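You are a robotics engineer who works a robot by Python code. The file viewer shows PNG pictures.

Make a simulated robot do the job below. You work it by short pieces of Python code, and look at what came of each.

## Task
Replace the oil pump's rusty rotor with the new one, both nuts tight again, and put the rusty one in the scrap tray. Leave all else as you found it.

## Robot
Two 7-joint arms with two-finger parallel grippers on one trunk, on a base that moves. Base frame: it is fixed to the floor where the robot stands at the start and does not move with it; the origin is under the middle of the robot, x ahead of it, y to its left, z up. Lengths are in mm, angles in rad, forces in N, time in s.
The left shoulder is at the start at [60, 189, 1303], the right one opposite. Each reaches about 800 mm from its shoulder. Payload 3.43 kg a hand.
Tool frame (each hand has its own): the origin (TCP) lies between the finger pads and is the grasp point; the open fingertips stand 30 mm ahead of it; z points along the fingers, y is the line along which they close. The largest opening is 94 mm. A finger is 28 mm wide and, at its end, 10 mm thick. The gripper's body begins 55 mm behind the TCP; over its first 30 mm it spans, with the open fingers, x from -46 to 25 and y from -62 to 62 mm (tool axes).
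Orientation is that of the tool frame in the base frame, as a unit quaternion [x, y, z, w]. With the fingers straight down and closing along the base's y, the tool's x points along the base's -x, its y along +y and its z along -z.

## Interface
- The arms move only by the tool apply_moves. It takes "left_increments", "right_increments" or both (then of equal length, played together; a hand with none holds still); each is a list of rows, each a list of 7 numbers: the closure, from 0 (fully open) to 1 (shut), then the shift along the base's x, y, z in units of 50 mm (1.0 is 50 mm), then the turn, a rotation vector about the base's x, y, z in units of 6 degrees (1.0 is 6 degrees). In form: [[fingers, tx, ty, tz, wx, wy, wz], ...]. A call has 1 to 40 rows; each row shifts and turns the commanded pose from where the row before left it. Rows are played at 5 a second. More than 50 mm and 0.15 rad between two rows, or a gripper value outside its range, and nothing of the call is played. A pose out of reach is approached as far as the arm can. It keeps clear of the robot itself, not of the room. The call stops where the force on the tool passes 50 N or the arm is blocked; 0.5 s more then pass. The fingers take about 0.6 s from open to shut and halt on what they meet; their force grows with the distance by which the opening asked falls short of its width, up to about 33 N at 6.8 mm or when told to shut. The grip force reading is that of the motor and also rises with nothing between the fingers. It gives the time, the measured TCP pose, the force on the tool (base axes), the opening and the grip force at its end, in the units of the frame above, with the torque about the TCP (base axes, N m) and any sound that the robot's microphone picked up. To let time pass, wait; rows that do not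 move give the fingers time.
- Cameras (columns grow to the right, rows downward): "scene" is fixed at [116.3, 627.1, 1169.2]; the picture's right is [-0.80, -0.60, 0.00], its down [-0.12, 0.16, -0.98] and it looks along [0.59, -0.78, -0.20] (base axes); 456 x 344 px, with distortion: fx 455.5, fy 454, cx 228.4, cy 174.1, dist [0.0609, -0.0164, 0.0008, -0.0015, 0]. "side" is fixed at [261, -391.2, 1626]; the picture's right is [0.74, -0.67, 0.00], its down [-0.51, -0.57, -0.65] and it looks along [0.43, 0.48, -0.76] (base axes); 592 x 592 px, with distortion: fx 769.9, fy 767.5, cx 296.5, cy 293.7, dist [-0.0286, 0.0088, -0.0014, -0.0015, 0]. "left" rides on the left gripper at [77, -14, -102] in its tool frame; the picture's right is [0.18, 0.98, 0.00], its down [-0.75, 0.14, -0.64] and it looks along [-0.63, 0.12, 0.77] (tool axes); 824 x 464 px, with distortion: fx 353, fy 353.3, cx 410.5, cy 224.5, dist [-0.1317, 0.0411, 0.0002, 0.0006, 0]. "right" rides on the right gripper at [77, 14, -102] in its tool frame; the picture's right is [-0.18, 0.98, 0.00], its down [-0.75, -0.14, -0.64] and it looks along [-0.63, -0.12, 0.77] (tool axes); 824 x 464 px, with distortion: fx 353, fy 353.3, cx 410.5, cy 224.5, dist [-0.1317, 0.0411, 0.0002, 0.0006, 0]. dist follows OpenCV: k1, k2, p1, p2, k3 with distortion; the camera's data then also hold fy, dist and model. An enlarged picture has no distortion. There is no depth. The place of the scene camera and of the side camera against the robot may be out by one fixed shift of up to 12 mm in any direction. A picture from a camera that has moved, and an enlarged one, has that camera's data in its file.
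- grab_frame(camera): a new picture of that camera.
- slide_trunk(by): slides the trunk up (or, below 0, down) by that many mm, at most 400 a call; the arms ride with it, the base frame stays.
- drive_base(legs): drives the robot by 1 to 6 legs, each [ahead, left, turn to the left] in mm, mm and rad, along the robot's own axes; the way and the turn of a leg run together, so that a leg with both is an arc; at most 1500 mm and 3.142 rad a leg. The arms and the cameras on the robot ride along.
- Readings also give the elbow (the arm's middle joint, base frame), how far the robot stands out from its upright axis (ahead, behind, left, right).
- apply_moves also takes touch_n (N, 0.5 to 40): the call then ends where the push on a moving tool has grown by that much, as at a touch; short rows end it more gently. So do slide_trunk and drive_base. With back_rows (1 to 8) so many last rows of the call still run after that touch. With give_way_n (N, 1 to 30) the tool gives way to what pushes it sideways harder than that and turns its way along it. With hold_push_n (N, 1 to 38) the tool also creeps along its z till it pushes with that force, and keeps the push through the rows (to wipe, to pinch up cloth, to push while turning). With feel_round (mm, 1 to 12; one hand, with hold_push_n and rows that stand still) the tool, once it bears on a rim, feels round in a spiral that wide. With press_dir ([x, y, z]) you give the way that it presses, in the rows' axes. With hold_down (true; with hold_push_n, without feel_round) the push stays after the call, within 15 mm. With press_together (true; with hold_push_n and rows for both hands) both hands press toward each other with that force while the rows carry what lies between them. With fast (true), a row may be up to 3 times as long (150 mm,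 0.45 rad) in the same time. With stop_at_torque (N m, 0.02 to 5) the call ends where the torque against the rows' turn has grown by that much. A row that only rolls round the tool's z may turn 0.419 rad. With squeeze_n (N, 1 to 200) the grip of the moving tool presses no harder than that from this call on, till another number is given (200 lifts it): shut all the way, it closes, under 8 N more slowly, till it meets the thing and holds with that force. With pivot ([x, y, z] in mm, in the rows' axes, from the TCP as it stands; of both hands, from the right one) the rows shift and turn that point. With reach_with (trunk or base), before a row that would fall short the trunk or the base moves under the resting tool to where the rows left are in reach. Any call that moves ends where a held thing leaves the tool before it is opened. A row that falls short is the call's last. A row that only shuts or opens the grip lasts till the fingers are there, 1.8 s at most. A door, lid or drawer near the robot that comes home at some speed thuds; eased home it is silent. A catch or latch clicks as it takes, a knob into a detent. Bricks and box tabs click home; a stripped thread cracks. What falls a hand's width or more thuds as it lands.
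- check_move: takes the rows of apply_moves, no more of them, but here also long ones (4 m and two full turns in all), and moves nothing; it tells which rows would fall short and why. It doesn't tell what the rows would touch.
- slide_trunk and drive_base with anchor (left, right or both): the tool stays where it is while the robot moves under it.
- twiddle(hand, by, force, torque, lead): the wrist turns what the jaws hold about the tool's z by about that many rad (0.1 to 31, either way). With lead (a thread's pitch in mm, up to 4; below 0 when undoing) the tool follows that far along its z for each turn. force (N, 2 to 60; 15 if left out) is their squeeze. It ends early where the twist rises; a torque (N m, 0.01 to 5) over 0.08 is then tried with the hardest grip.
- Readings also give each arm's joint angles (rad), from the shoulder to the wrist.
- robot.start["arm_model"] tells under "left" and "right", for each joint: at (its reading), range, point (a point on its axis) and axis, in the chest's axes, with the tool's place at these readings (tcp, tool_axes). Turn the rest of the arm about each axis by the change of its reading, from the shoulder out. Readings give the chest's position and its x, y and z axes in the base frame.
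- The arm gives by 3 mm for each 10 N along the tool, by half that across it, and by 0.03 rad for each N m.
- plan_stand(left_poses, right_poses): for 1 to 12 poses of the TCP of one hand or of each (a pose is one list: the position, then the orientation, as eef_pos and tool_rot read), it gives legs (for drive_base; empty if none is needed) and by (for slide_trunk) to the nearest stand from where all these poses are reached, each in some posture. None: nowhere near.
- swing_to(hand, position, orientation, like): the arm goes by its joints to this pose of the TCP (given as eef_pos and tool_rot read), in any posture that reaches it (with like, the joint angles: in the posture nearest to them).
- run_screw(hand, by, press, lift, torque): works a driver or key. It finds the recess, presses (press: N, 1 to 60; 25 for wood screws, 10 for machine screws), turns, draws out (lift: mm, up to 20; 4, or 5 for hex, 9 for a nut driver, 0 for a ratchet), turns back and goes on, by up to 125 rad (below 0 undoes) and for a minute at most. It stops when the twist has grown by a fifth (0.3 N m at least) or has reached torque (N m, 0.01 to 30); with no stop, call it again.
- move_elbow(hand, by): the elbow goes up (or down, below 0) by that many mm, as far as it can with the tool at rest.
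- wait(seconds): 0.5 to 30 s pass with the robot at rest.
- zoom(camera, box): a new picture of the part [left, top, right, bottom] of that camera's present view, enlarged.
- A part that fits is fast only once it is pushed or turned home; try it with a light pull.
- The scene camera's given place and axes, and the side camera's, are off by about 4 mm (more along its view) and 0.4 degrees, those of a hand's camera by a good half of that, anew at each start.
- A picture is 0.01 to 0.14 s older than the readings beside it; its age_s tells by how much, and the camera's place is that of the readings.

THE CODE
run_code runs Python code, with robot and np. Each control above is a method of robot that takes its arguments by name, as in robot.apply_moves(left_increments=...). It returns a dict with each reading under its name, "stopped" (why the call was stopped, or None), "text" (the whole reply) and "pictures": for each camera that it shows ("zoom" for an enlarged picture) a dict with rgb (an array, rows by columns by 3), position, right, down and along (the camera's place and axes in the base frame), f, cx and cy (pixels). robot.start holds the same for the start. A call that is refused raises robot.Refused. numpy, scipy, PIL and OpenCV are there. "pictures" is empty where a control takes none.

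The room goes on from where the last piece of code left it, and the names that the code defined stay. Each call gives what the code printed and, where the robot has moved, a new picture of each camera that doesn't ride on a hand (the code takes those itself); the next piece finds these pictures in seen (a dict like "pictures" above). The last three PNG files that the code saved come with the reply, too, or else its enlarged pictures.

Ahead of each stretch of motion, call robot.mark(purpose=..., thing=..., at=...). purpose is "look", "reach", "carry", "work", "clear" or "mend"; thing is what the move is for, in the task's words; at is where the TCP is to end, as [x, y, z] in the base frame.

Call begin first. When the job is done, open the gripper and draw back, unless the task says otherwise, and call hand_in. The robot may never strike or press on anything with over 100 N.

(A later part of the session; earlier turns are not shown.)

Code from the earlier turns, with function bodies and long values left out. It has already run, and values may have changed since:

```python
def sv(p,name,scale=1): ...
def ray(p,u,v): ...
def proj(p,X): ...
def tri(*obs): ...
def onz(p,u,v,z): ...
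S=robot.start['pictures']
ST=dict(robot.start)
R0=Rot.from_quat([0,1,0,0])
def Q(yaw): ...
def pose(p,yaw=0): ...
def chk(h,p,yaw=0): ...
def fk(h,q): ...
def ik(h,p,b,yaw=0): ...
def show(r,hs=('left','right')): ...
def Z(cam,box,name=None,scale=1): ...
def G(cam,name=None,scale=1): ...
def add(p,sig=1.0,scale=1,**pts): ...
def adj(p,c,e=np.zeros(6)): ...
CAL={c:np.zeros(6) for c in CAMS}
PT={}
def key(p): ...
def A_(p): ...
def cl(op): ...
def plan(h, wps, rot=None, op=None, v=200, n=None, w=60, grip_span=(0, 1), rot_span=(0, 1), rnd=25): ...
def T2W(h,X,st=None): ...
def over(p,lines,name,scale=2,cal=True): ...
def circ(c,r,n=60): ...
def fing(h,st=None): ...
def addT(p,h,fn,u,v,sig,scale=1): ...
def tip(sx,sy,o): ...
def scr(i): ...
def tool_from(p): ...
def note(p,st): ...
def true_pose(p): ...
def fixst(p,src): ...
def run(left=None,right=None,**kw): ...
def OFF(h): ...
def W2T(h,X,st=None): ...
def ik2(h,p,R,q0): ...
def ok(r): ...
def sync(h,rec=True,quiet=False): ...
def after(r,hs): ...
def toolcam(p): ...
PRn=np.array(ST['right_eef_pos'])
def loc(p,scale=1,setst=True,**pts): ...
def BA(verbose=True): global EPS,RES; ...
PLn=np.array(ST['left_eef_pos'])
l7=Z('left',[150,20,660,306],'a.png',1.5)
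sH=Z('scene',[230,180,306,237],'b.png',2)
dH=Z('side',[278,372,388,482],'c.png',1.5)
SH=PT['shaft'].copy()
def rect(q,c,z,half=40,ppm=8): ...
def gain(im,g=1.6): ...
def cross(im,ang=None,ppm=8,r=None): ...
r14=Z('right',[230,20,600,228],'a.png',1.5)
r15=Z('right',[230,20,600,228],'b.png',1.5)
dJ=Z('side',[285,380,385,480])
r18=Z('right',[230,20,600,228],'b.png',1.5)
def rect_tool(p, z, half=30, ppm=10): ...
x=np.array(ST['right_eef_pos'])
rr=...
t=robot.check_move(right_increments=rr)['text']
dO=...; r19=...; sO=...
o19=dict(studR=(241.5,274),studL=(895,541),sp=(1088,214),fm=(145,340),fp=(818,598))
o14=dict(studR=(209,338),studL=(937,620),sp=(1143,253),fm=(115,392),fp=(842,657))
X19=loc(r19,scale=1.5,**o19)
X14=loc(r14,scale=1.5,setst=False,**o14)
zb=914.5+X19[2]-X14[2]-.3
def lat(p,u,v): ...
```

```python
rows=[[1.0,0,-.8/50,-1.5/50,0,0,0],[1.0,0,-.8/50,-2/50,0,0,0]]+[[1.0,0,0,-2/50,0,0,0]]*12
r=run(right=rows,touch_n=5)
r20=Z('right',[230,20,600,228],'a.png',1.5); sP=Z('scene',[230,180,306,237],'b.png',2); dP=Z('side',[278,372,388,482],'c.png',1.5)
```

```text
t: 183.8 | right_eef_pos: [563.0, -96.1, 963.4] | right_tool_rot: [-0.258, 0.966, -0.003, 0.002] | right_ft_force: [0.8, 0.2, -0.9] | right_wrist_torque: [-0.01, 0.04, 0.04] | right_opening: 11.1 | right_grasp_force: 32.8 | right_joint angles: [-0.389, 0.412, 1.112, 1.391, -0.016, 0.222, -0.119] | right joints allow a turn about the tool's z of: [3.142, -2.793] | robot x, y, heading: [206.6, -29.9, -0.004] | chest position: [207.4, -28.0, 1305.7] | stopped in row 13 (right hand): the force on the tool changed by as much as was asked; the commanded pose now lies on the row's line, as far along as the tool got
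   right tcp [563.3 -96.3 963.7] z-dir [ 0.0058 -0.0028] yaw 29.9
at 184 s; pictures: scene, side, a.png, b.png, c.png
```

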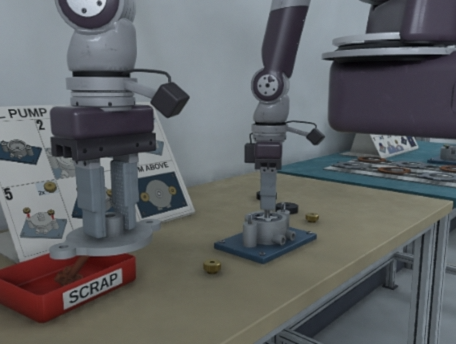

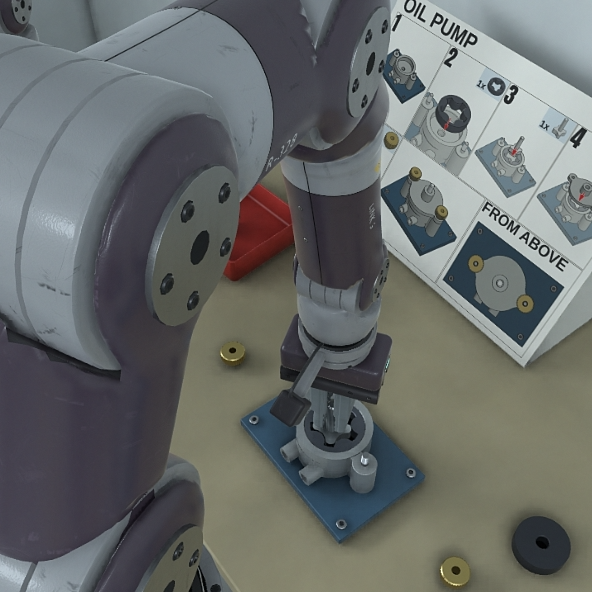

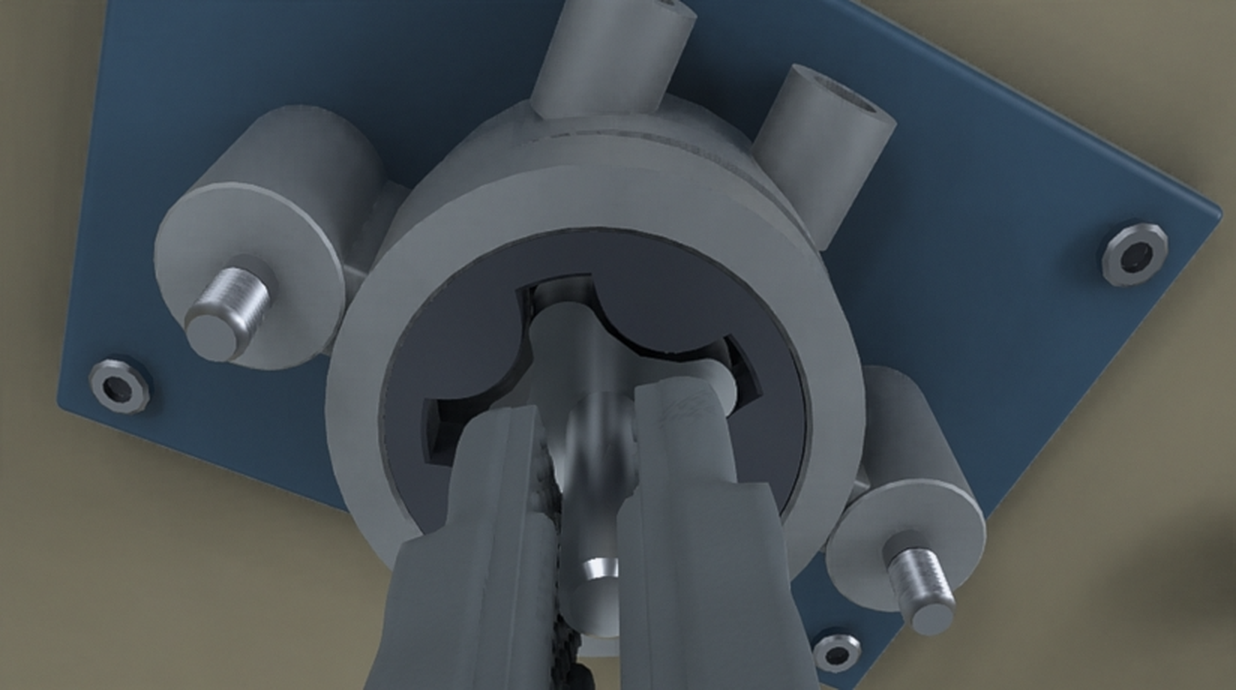

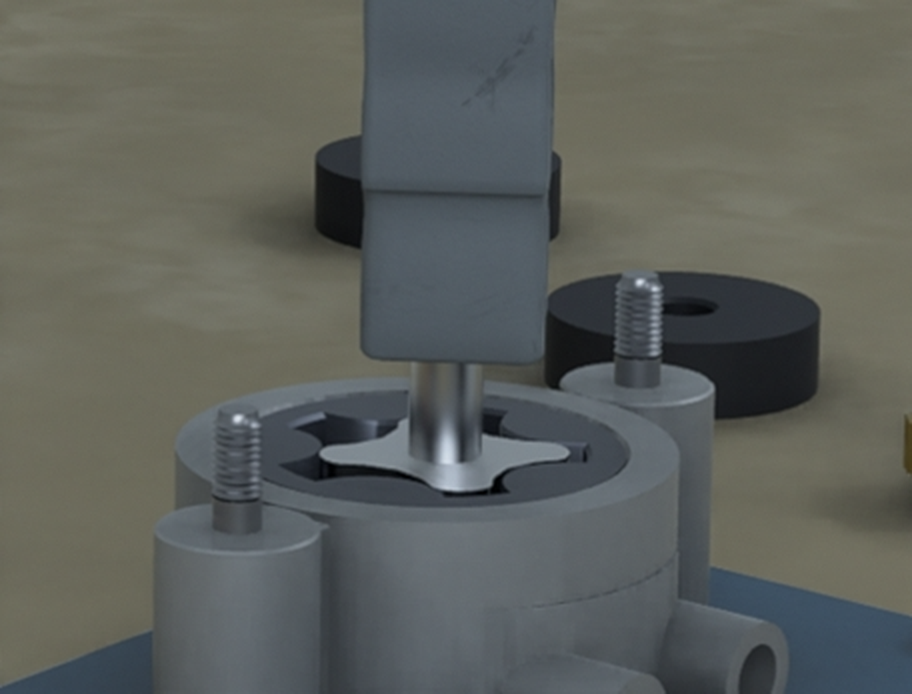

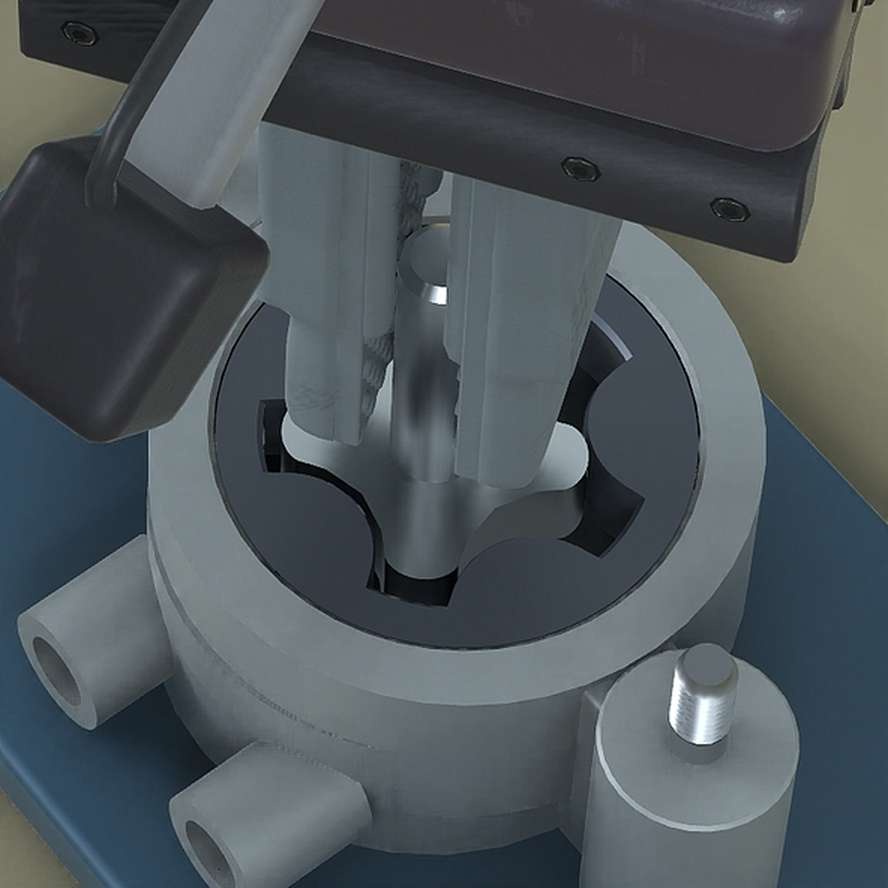

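```python
x=np.array(ST['right_eef_pos'])
dn=Z('side',[430,545,477,592]); 
robot.mark(purpose='clear',thing='new rotor',at=[float(x[0]),float(x[1]),1005])
ok(run(right=[[cl(44),0,0,0,0,0,0]]))
r21=Z('right',[230,20,600,228]); dQ=Z('side',[278,372,388,482])
x=np.array(ST['right_eef_pos'])
robot.mark(purpose='carry',thing='cover of the oil pump',at=[float(SH[0]),float(SH[1]),956])
rr=plan('right',[[x[0],x[1],1022],[PRn[0],PRn[1],1000],[PRn[0],PRn[1],925]],Q(30),v=220,rnd=30)
ll=[[1.0,0,0,0,0,0,0]]*2+plan('left',[[564.3,-96.1,1045],[564.3,-96.1,1008]],Q(-5.2),v=220,rnd=35)
t=robot.check_move(right_increments=rr)['text']; print(len(rr),len(ll),t)
if t.startswith('every'):
    ok(run(left=ll,right=rr))
    l9=Z('left',[150,20,660,306],'a.png',1.5); sR=Z('scene',[225,165,315,233],'b.png',2); dR=Z('side',[278,362,398,482],'c.png',1.5)
```

```text
t: 184.3 | right_eef_pos: [563.5, -97.5, 963.5] | right_tool_rot: [-0.258, 0.966, -0.003, 0.002] | right_ft_force: [-0.3, -0.5, -0.2] | right_mean force: [-0.13, -0.28, -0.11] | right_wrist_torque: [-0.01, -0.02, -0.03] | right_opening: 44.5 | right_grasp_force: 0.0 | right_joint angles: [-0.389, 0.41, 1.112, 1.393, -0.019, 0.222, -0.115] | right joints allow a turn about the tool's z of: [3.142, -2.793] | robot x, y, heading: [206.6, -29.9, -0.004] | chest position: [207.4, -27.9, 1305.7]
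   right tcp [563.2 -97.1 963.9] z-dir [ 0.0049 -0.0039] yaw 29.9
11 19 every row is in reach
t: 189.2 | left_eef_pos: [565.0, -95.4, 1008.8] | left_tool_rot: [0.046, 0.999, -0.001, -0.001] | left_ft_force: [0.2, -0.4, -3.0] | left_wrist_torque: [0.03, 0.0, 0.05] | left_opening: 27.5 | left_grasp_force: 33.2 | left_joint angles: [-0.709, 0.63, 0.618, 1.503, 0.002, 0.391, 0.616] | right_eef_pos: [561.3, -280.2, 923.3] | right_tool_rot: [-0.258, 0.966, 0.002, 0.001] | right_ft_force: [0.2, -0.4, 0.6] | right_wrist_torque: [-0.04, 0.0, -0.02] | right_opening: 44.5 | right_grasp_force: 0.0 | right_joint angles: [0.208, 0.525, 1.141, 1.363, 0.03, 0.112, -0.761] | left joints allow a turn about the tool's z of: [3.491, -2.269] | right joints allow a turn about the tool's z of: [6.283, -2.269] | robot x, y, heading: [206.6, -29.9, -0.004] | chest position: [208.9, -30.3, 1306.1]
   left tcp [ 564.6  -96.  1009.3] z-dir [-0.0018  0.0006] yaw -5.1
   right tcp [ 560.3 -280.1  923.3] z-dir [-0.0013  0.004 ] yaw 30.0
at 189 s; pictures: scene, side, a.png, b.png, c.png
```

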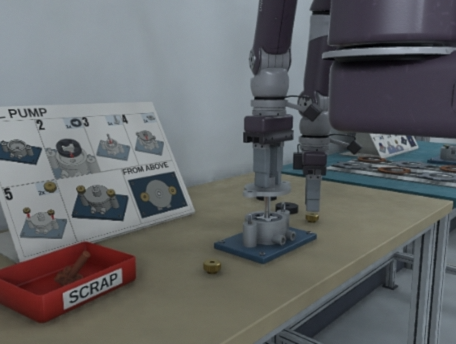

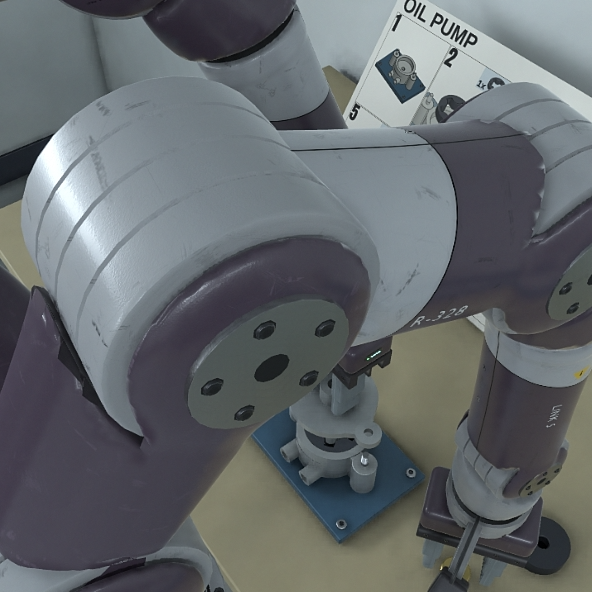

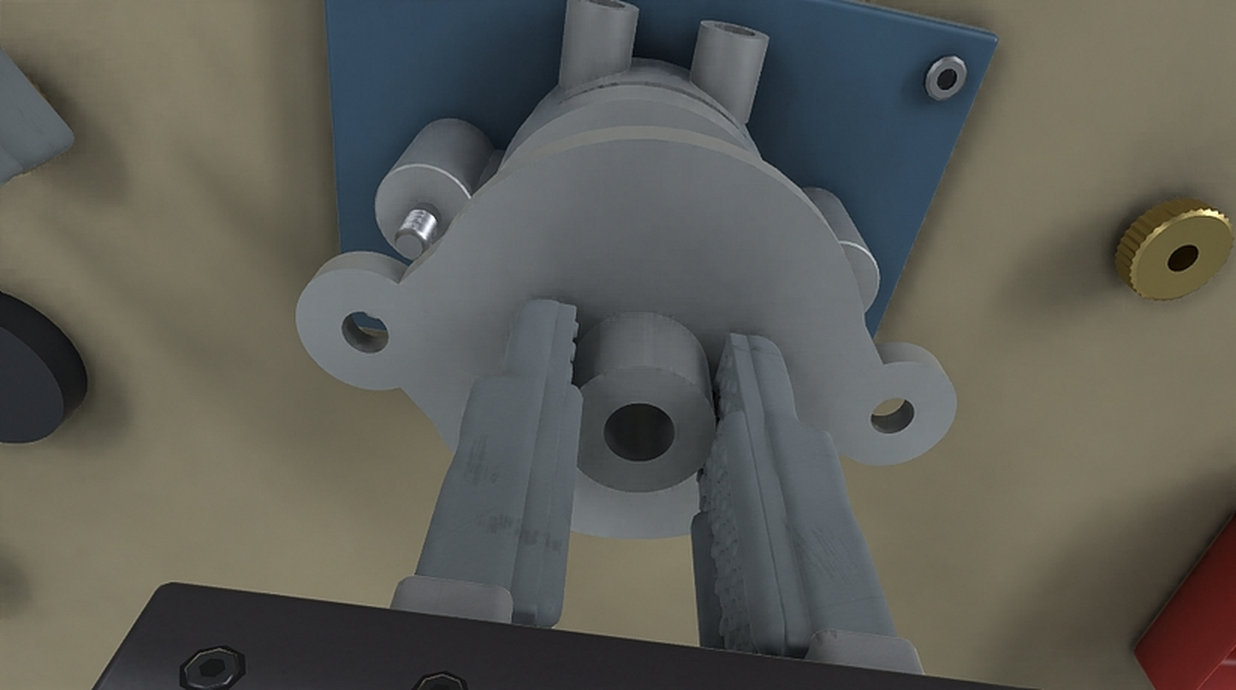

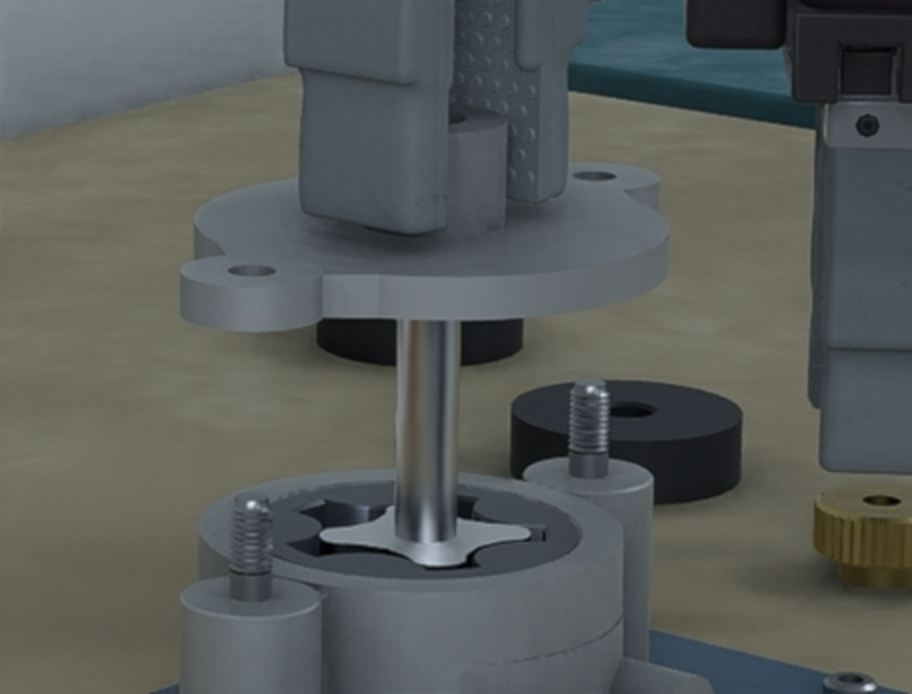

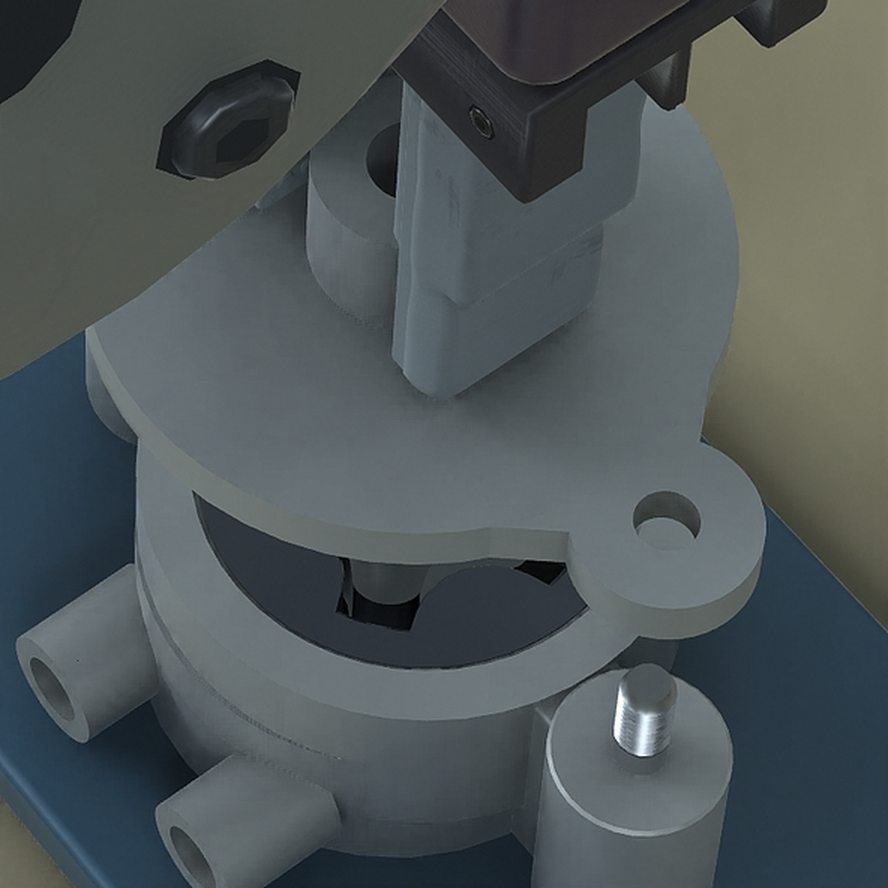

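```python
hR,e=tri((A_(sR),594/2,176/2),(A_(dR),667.5/1.5,520/1.5)); sRr,e2=tri((A_(sR),590.5/2,382/2),(A_(dR),649/1.5,684/1.5)); print('ear R',hR,e,'stud R',sRr,e2,PT['studR'].round(1))
print('ear L lateral',lat(sR,252/2,270/2)[0],'stud L',lat(sR,252/2,494/2)[0], onz(A_(sR),252/2,270/2,hR[2]))
print('proj L',proj(A_(sR),[PT['studL'][0],PT['studL'][1],hR[2]])*2,proj(A_(sR),PT['studL'])*2)
o7=dict(studR=(348.5,358.5),studL=(906.5,444.5),shaft=(640,491),sp=(1028,131),fm=(329,390),fp=(867,472))
X7=loc(l7,scale=1.5,setst=False,**o7); X9=loc(l9,scale=1.5,studR=(408.5,243),sp=(947,78))
c7=X7+true_pose(l7)[1].apply([0,0,41]); c9=X9+true_pose(l9)[1].apply([0,0,41]); print(c7.round(1),c9.round(1))
sv(r21,'a.png',1.5); over(dQ,[circ(SH,4.5),[SH]],'b.png',1.5)
```

```text
ear R [ 560.2 -149.   976.1] [0.1, 0.1] stud R [ 560.1 -149.9  933.8] [0.1, 0.1] [ 560.1 -149.9  933.8]
ear L lateral 33.77 stud L 33.29 [569.8 -43.1 976.1]
proj L [[253.58866162 270.82546882]] [[251.0502721  496.81535435]]
  seen tcp [564.7 -96.2 955.9] res 2.6
  seen tcp [ 564.3  -95.4 1009.7] res 1.3
[564.6 -96.2 914.9] [564.3 -95.4 968.7]
at 189 s; pictures: a.png, b.png
```

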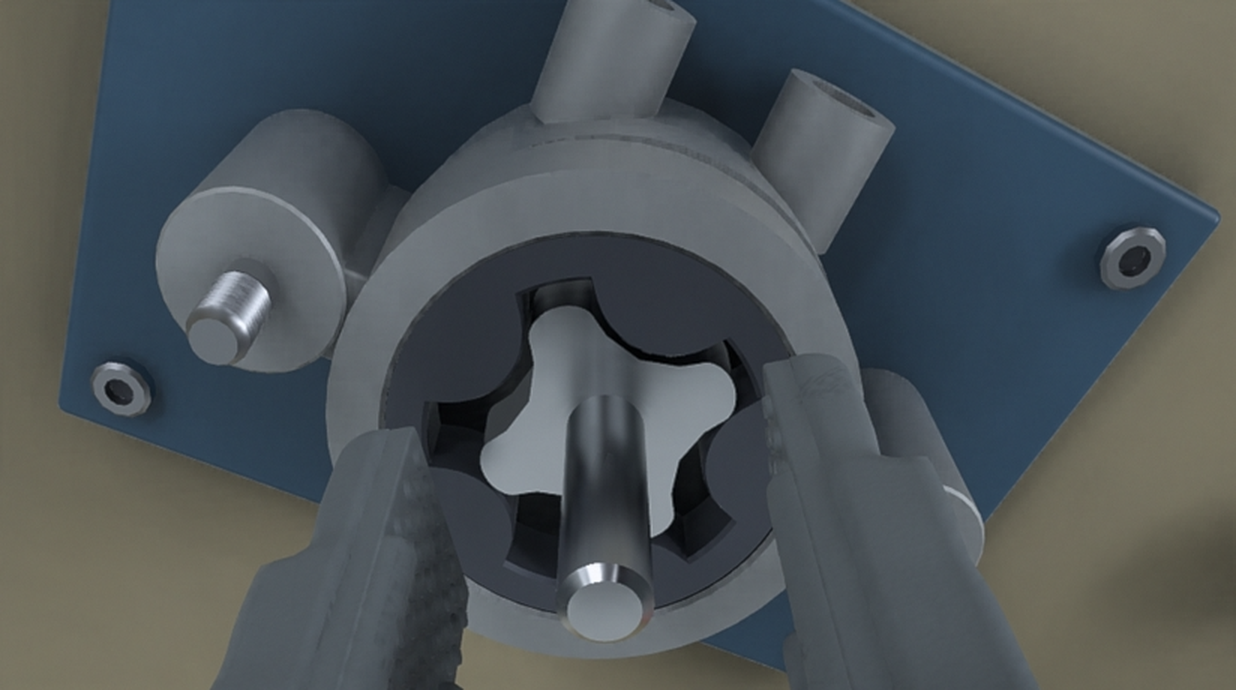

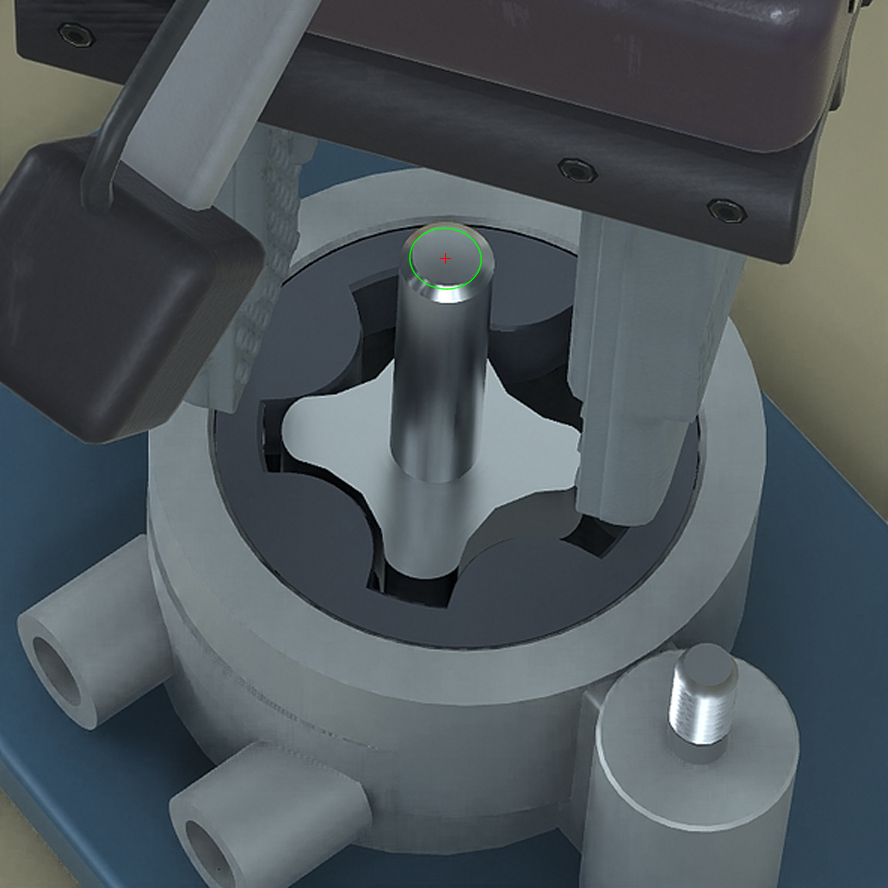

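```python
rows=[[1.0,.1/50,-.5/50,-2/50,0,0,0]]*2+[[1.0,0,-.04/50,-3/50,0,0,0]]*19
r=run(left=rows,touch_n=8)
l10=Z('left',[150,20,660,306],'a.png',1.5); sS=Z('scene',[225,175,315,243],'b.png',2); r22=Z('right',[260,30,600,222],'c.png',1.2)
```

```text
t: 193.9 | left_eef_pos: [565.2, -97.3, 955.8] | left_tool_rot: [0.046, 0.999, 0.0, -0.002] | left_ft_force: [1.3, 0.0, -1.2] | left_wrist_torque: [-0.04, -0.04, 0.01] | left_opening: 27.6 | left_grasp_force: 33.1 | left_joint angles: [-0.71, 0.785, 0.639, 1.401, 0.003, 0.318, 0.616] | left joints allow a turn about the tool's z of: [3.491, -2.269] | robot x, y, heading: [206.6, -29.9, -0.004] | chest position: [208.8, -30.5, 1306.0] | stopped in row 21 (left hand): the force on the tool changed by as much as was asked; the commanded pose now lies on the row's line, as far along as the tool got
   left tcp [565.7 -97.4 955.8] z-dir [-0.0034  0.0002] yaw -5.1
at 194 s; pictures: scene, side, a.png, b.png, c.png
```

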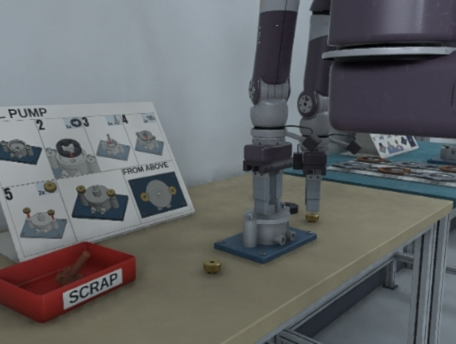

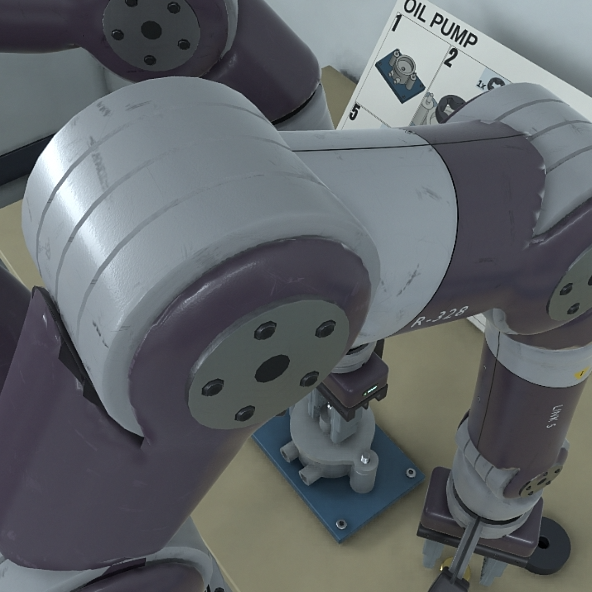

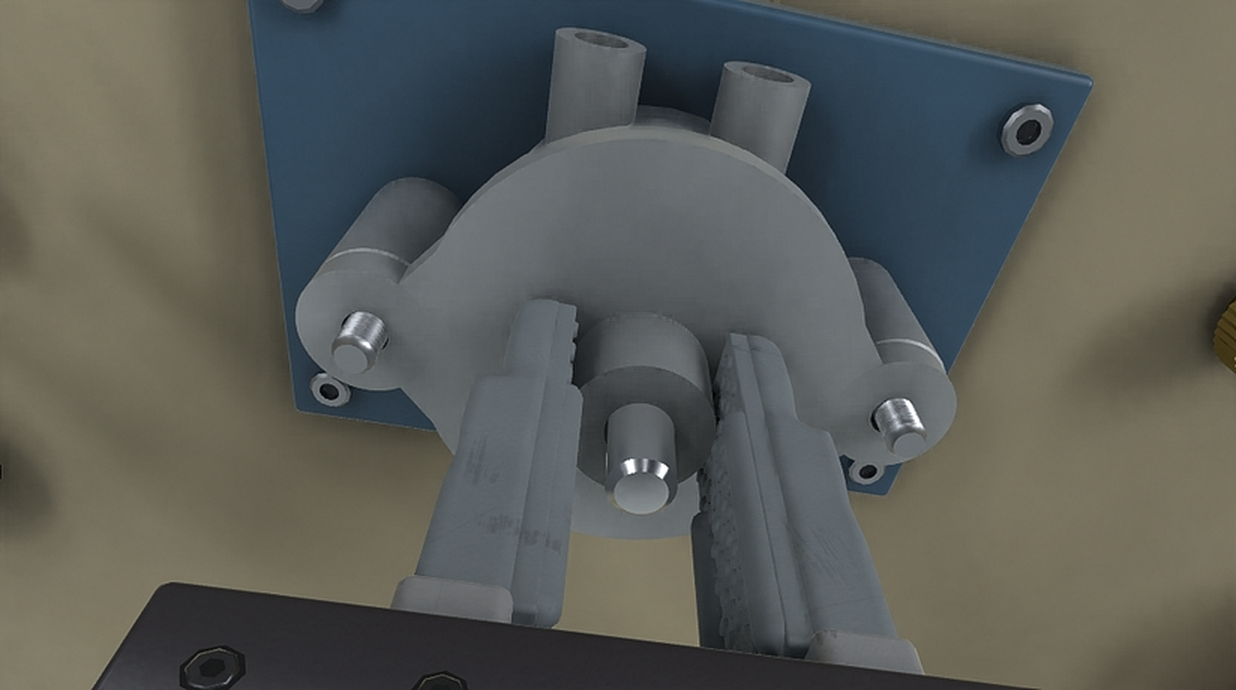

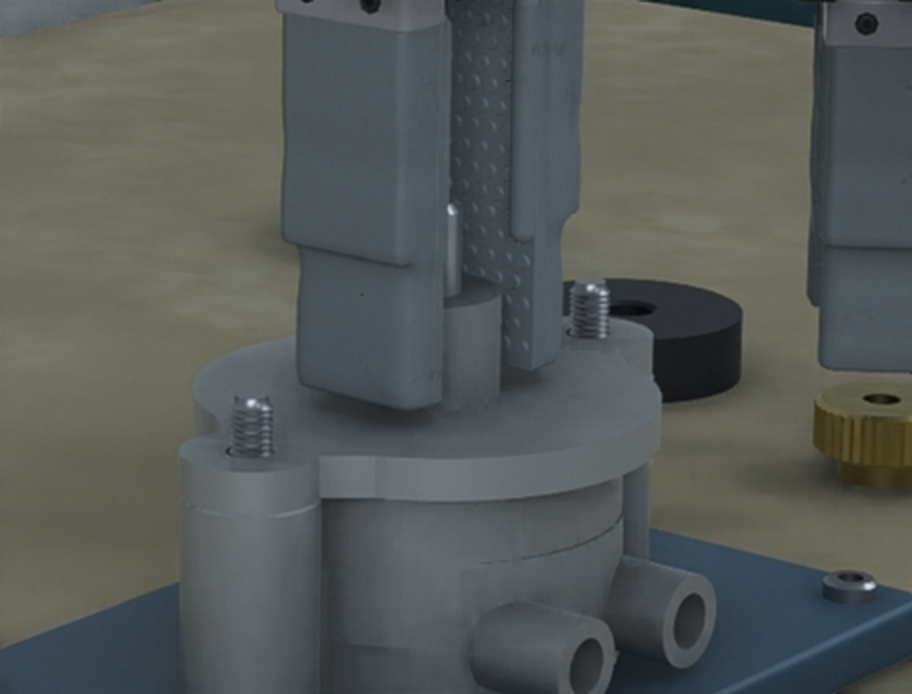

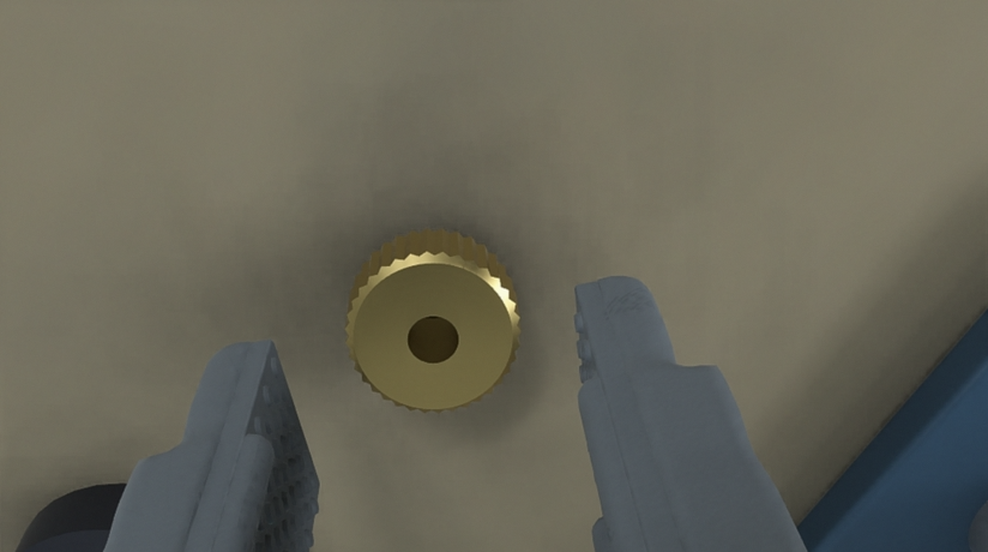

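```python
nr=onz(A_(r22),433/1.2,340/1.2,879.8); print(nr,tri((A_(r22),433/1.2,340/1.2),(A_(sS),881/2,399/2)), true_pose(r22)[0].round(1))
nl=tri((A_(l9),1183/1.5,258/1.5),(A_(S['side']),232.5,349.5),(A_(S['scene']),212,262.5)); print(nl,PLn)
x=np.array(ST['left_eef_pos'])
robot.mark(purpose='clear',thing='cover of the oil pump',at=[float(x[0]),float(x[1]),1005])
ok(run(left=[[cl(44),0,0,0,0,0,0]]))
x=np.array(ST['left_eef_pos'])
tg=np.array(ST['right_eef_pos'])+(nr-true_pose(r22)[0]); tg[2]=894.8; print(tg)
assert np.linalg.norm(tg-PRn)<4
robot.mark(purpose='reach',thing='both nuts of the oil pump',at=[float(v) for v in tg])
ll=plan('left',[[x[0],x[1],1018],[PLn[0],PLn[1],1000],[PLn[0],PLn[1],922]],Q(10),v=220,rot_span=(.3,.9),rnd=28)
rr=plan('right',[tg],Q(30),v=60)
ok(run(left=ll,right=rr))
r23=Z('right',[260,70,600,262],'a.png',1.2); l11=Z('left',[222,30,562,222],'b.png',1.2); sT=Z('scene',[230,180,306,237],'c.png',2)
```

```text
[ 557.8 -281.4  879.8] (array([ 559.2, -280.9,  878.1]), [0.6, 0.6]) [ 559.4 -280.2  923.2]
(array([565.3,  74.7, 878.4]), [0.4, 0.8, 0.7]) [565.00681525  75.4421482  893.97492317]
t: 194.4 | left_eef_pos: [563.9, -96.1, 955.8] | left_tool_rot: [0.046, 0.999, 0.0, -0.002] | left_ft_force: [-0.3, 0.1, 0.5] | left_mean force: [-0.17, 0.26, -0.02] | left_wrist_torque: [-0.04, 0.0, 0.01] | left_opening: 44.7 | left_grasp_force: 0.1 | left_joint angles: [-0.709, 0.784, 0.639, 1.403, 0.003, 0.318, 0.614] | left joints allow a turn about the tool's z of: [3.491, -2.269] | robot x, y, heading: [206.6, -29.9, -0.004] | chest position: [208.8, -30.5, 1306.1]
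   left tcp [564.3 -96.5 955.7] z-dir [-0.0047  0.002 ] yaw -5.2
[ 558.70304946 -281.54417625  894.8       ]
t: 197.0 | left_eef_pos: [563.4, 74.6, 920.9] | left_tool_rot: [-0.085, 0.996, 0.002, 0.003] | left_ft_force: [0.3, -0.1, 1.0] | left_wrist_torque: [0.01, 0.0, 0.0] | left_opening: 44.7 | left_grasp_force: 0.1 | left_joint angles: [-0.278, 0.691, 0.867, 1.538, -0.11, 0.04, 0.557] | right_eef_pos: [558.5, -281.2, 893.7] | right_tool_rot: [-0.258, 0.966, -0.001, 0.001] | right_ft_force: [0.0, -0.2, 0.8] | right_wrist_torque: [0.0, -0.02, -0.01] | right_opening: 44.5 | right_grasp_force: 0.1 | right_joint angles: [0.211, 0.634, 1.145, 1.288, -0.012, 0.07, -0.719] | left joints allow a turn about the tool's z of: [6.283, -5.411] | right joints allow a turn about the tool's z of: [6.283, -5.061] | robot x, y, heading: [206.6, -29.9, -0.004] | chest position: [208.9, -29.8, 1306.1]
   left tcp [564.5  74.  920.7] z-dir [0.0046 0.0026] yaw 9.7
   right tcp [ 558.6 -280.5  894.2] z-dir [0.0031 0.0006] yaw 29.8
at 197 s; pictures: scene, side, a.png, b.png, c.png
```

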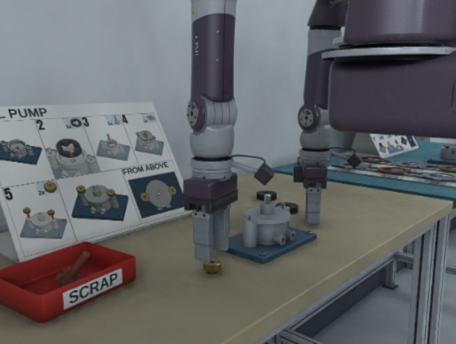

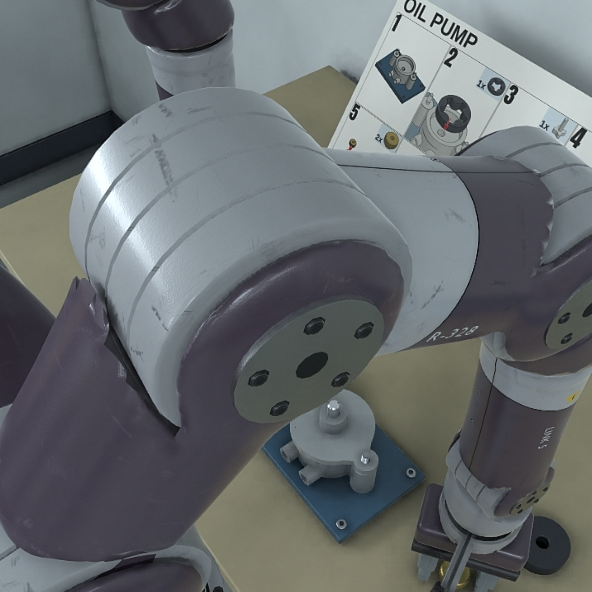

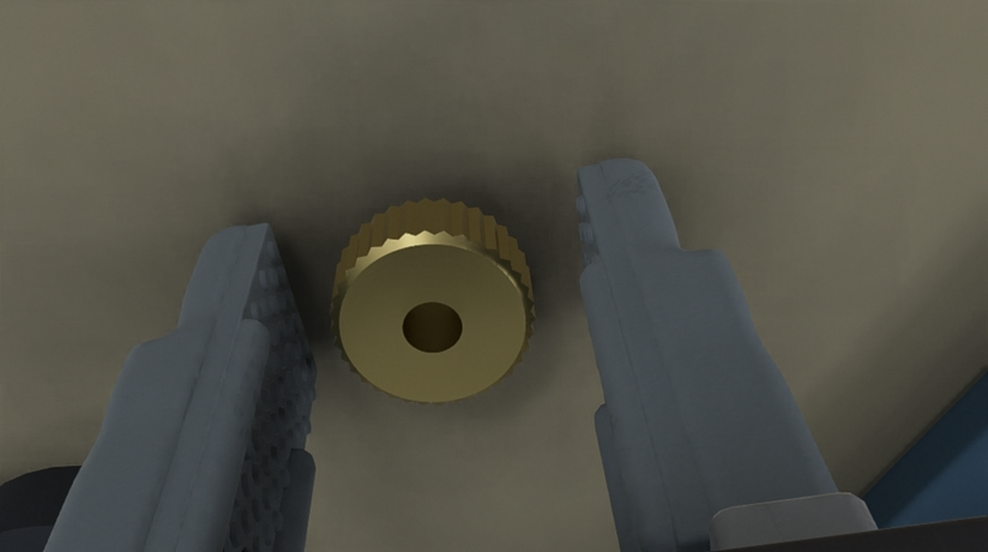

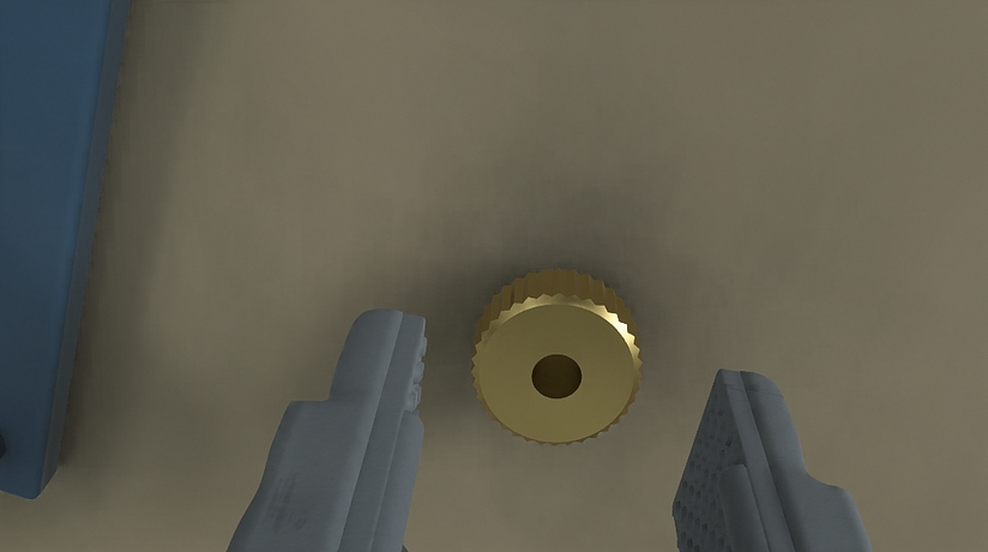

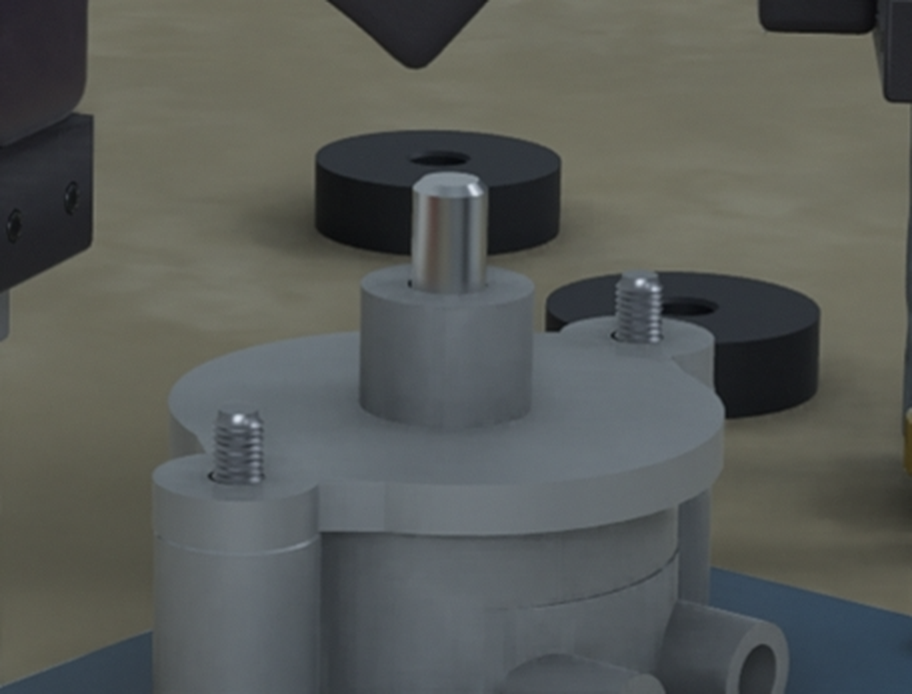

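```python
SR=PT['studR'].copy(); SL=PT['studL'].copy()
ok(run(right=[[1.0,0,0,0,0,0,0]]))
robot.mark(purpose='carry',thing='right nut of the oil pump',at=[float(SR[0]),float(SR[1]),961])
x=np.array(ST['right_eef_pos'])
rr=plan('right',[[x[0],x[1]+10,985],[SR[0],SR[1]-.5,998],[SR[0],SR[1]-.5,972]],Q(90),v=170,rot_span=(.1,.9),rnd=45)
t=robot.check_move(right_increments=rr)['text']; print(len(rr),t)
if t.startswith('every'):
    ok(run(right=rr))
    r24=Z('right',[230,20,600,228],'a.png',1.5); sU=Z('scene',[250,180,310,225],'b.png',2); dU=Z('side',[335,415,400,480],'c.png',1.3)
```

```text
t: 197.9 | right_eef_pos: [558.6, -281.1, 893.6] | right_tool_rot: [-0.258, 0.966, 0.0, 0.0] | right_ft_force: [0.2, 0.5, -0.5] | right_mean force: [-0.05, 0.06, 0.03] | right_wrist_torque: [0.0, 0.0, 0.01] | right_opening: 28.9 | right_grasp_force: 33.0 | right_joint angles: [0.209, 0.635, 1.143, 1.288, -0.009, 0.072, -0.724] | right joints allow a turn about the tool's z of: [6.283, -5.061] | robot x, y, heading: [206.6, -29.9, -0.004] | chest position: [208.9, -29.8, 1306.1]
   right tcp [ 558.8 -280.4  894.1] z-dir [0.0017 0.0014] yaw 29.8
15 every row is in reach
t: 202.1 | right_eef_pos: [560.8, -153.1, 972.5] | right_tool_rot: [0.708, -0.706, 0.001, -0.001] | right_ft_force: [0.3, -0.5, -0.9] | right_wrist_torque: [-0.01, 0.0, -0.04] | right_opening: 28.9 | right_grasp_force: 33.1 | right_joint angles: [-0.225, 0.37, 1.082, 1.52, -0.01, 0.164, -1.339] | right joints allow a turn about the tool's z of: [4.363, -1.571] | robot x, y, heading: [206.6, -29.9, -0.004] | chest position: [208.0, -31.2, 1306.1]
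   right tcp [ 560.3 -152.   972. ] z-dir [ 0.0042 -0.0007] yaw 90.1
at 202 s; pictures: scene, side, a.png, b.png, c.png
```

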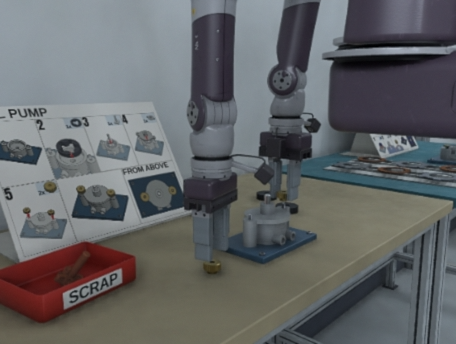

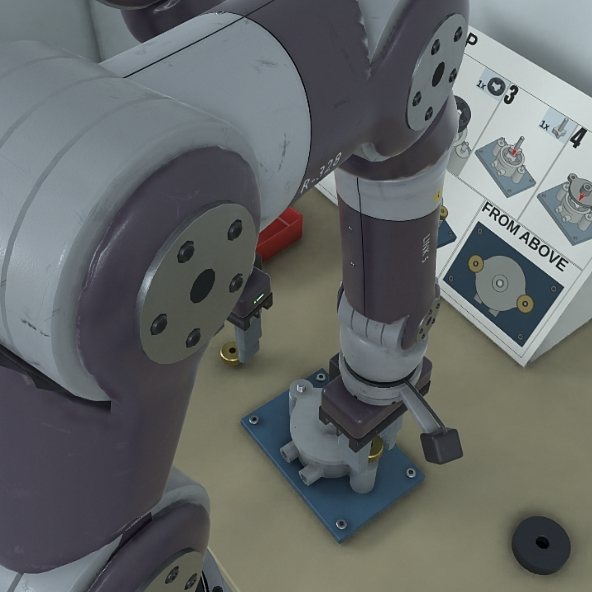

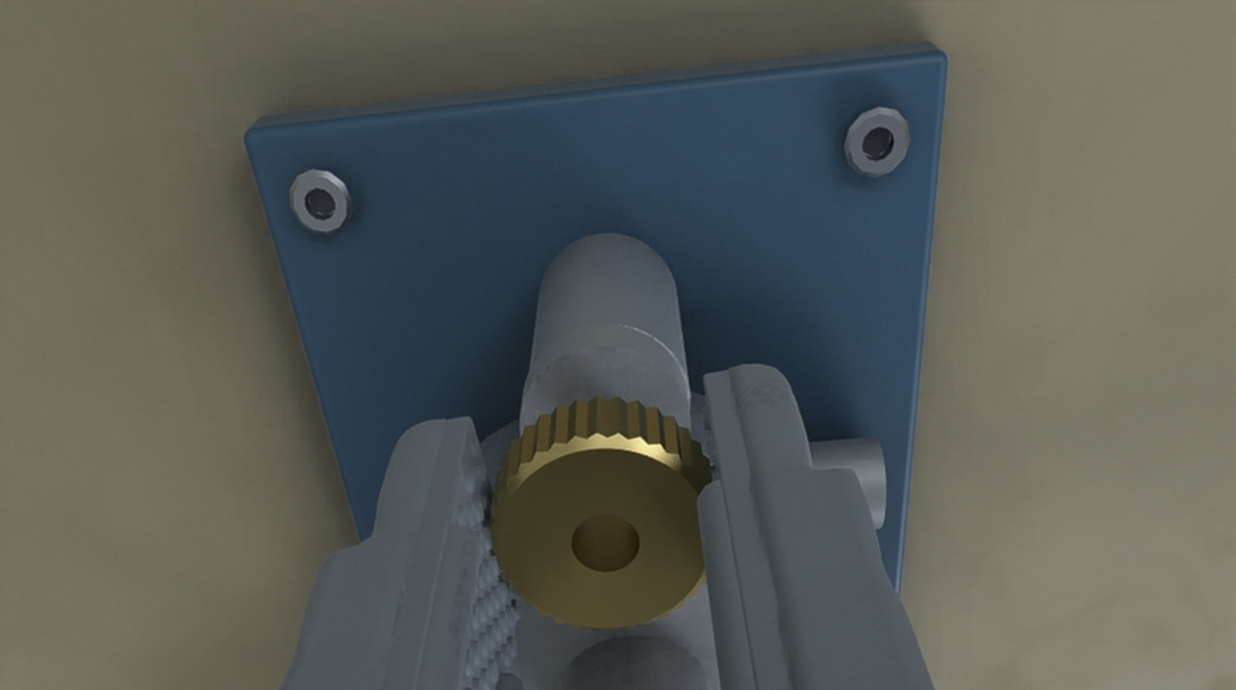

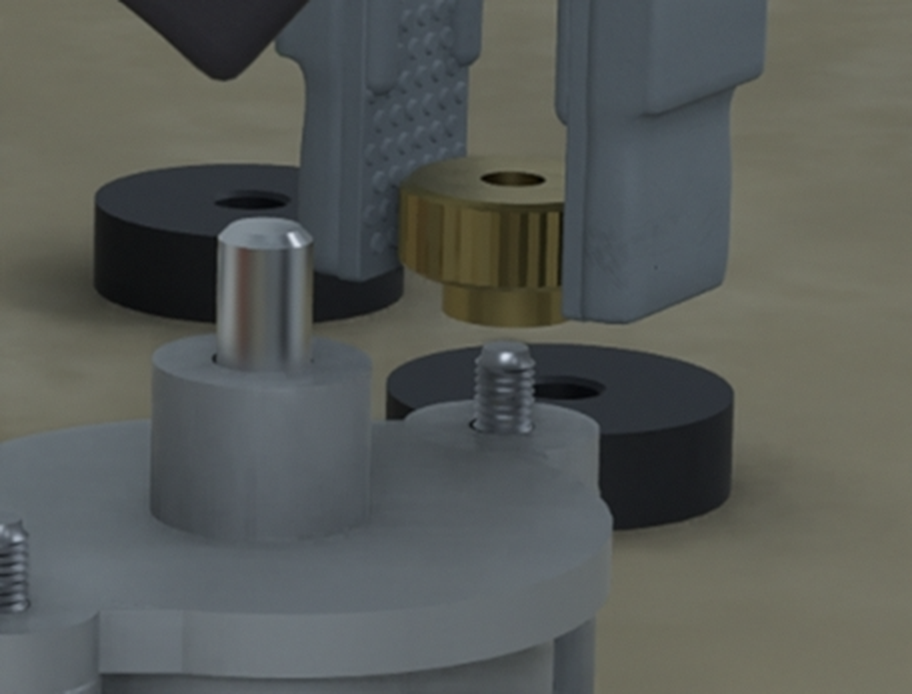

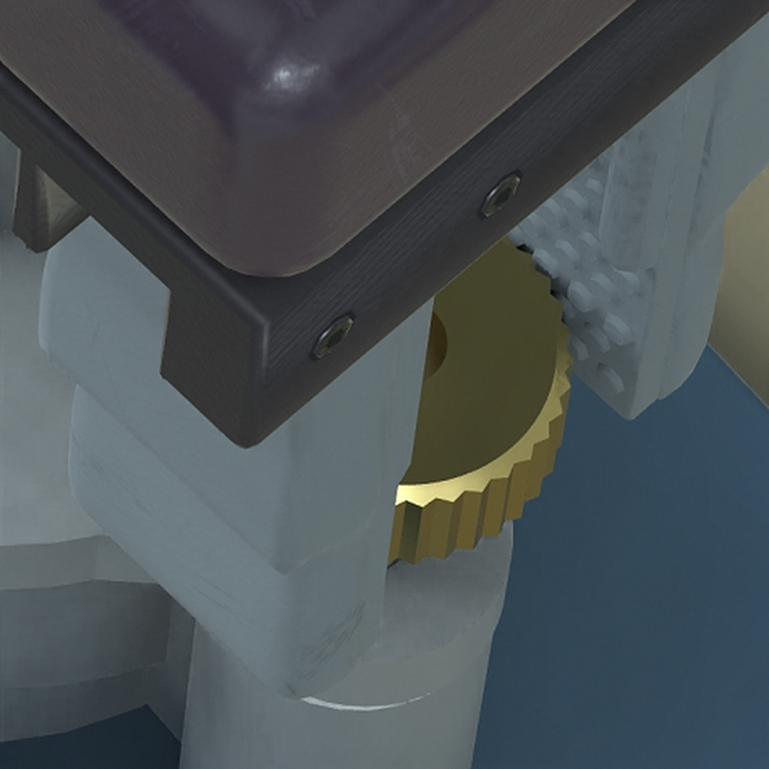

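```python
def loccam(p,scale=1,**pts):
    X=loc(p,scale=scale,**pts); q=adj(p,CAL[p['cam']]); q['position']=q['position']+X-true_pose(p)[0]; return q
q=loccam(r24,scale=1.5,fm=(320,203),sm=(879,144))
nt,e=tri((q,605.5/1.5,543/1.5),(A_(sU),513/2,178.5/2)); print(nt,e,'stud',SR.round(1), 'in tool',W2T('right',nt).round(1))
over(dU,[circ(nt,4.25),circ(nt,13.2),circ(nt-[0,0,12],15)],'a.png',1.3)
```

```text
seen tcp [ 560.3 -151.1  971.8] res 0.7
[ 560.4 -151.3  956.4] [0.1, 0.1] stud [ 560.1 -149.9  933.8] in tool [ 0.2 -0.  15.4]
at 202 s; pictures: a.png
```

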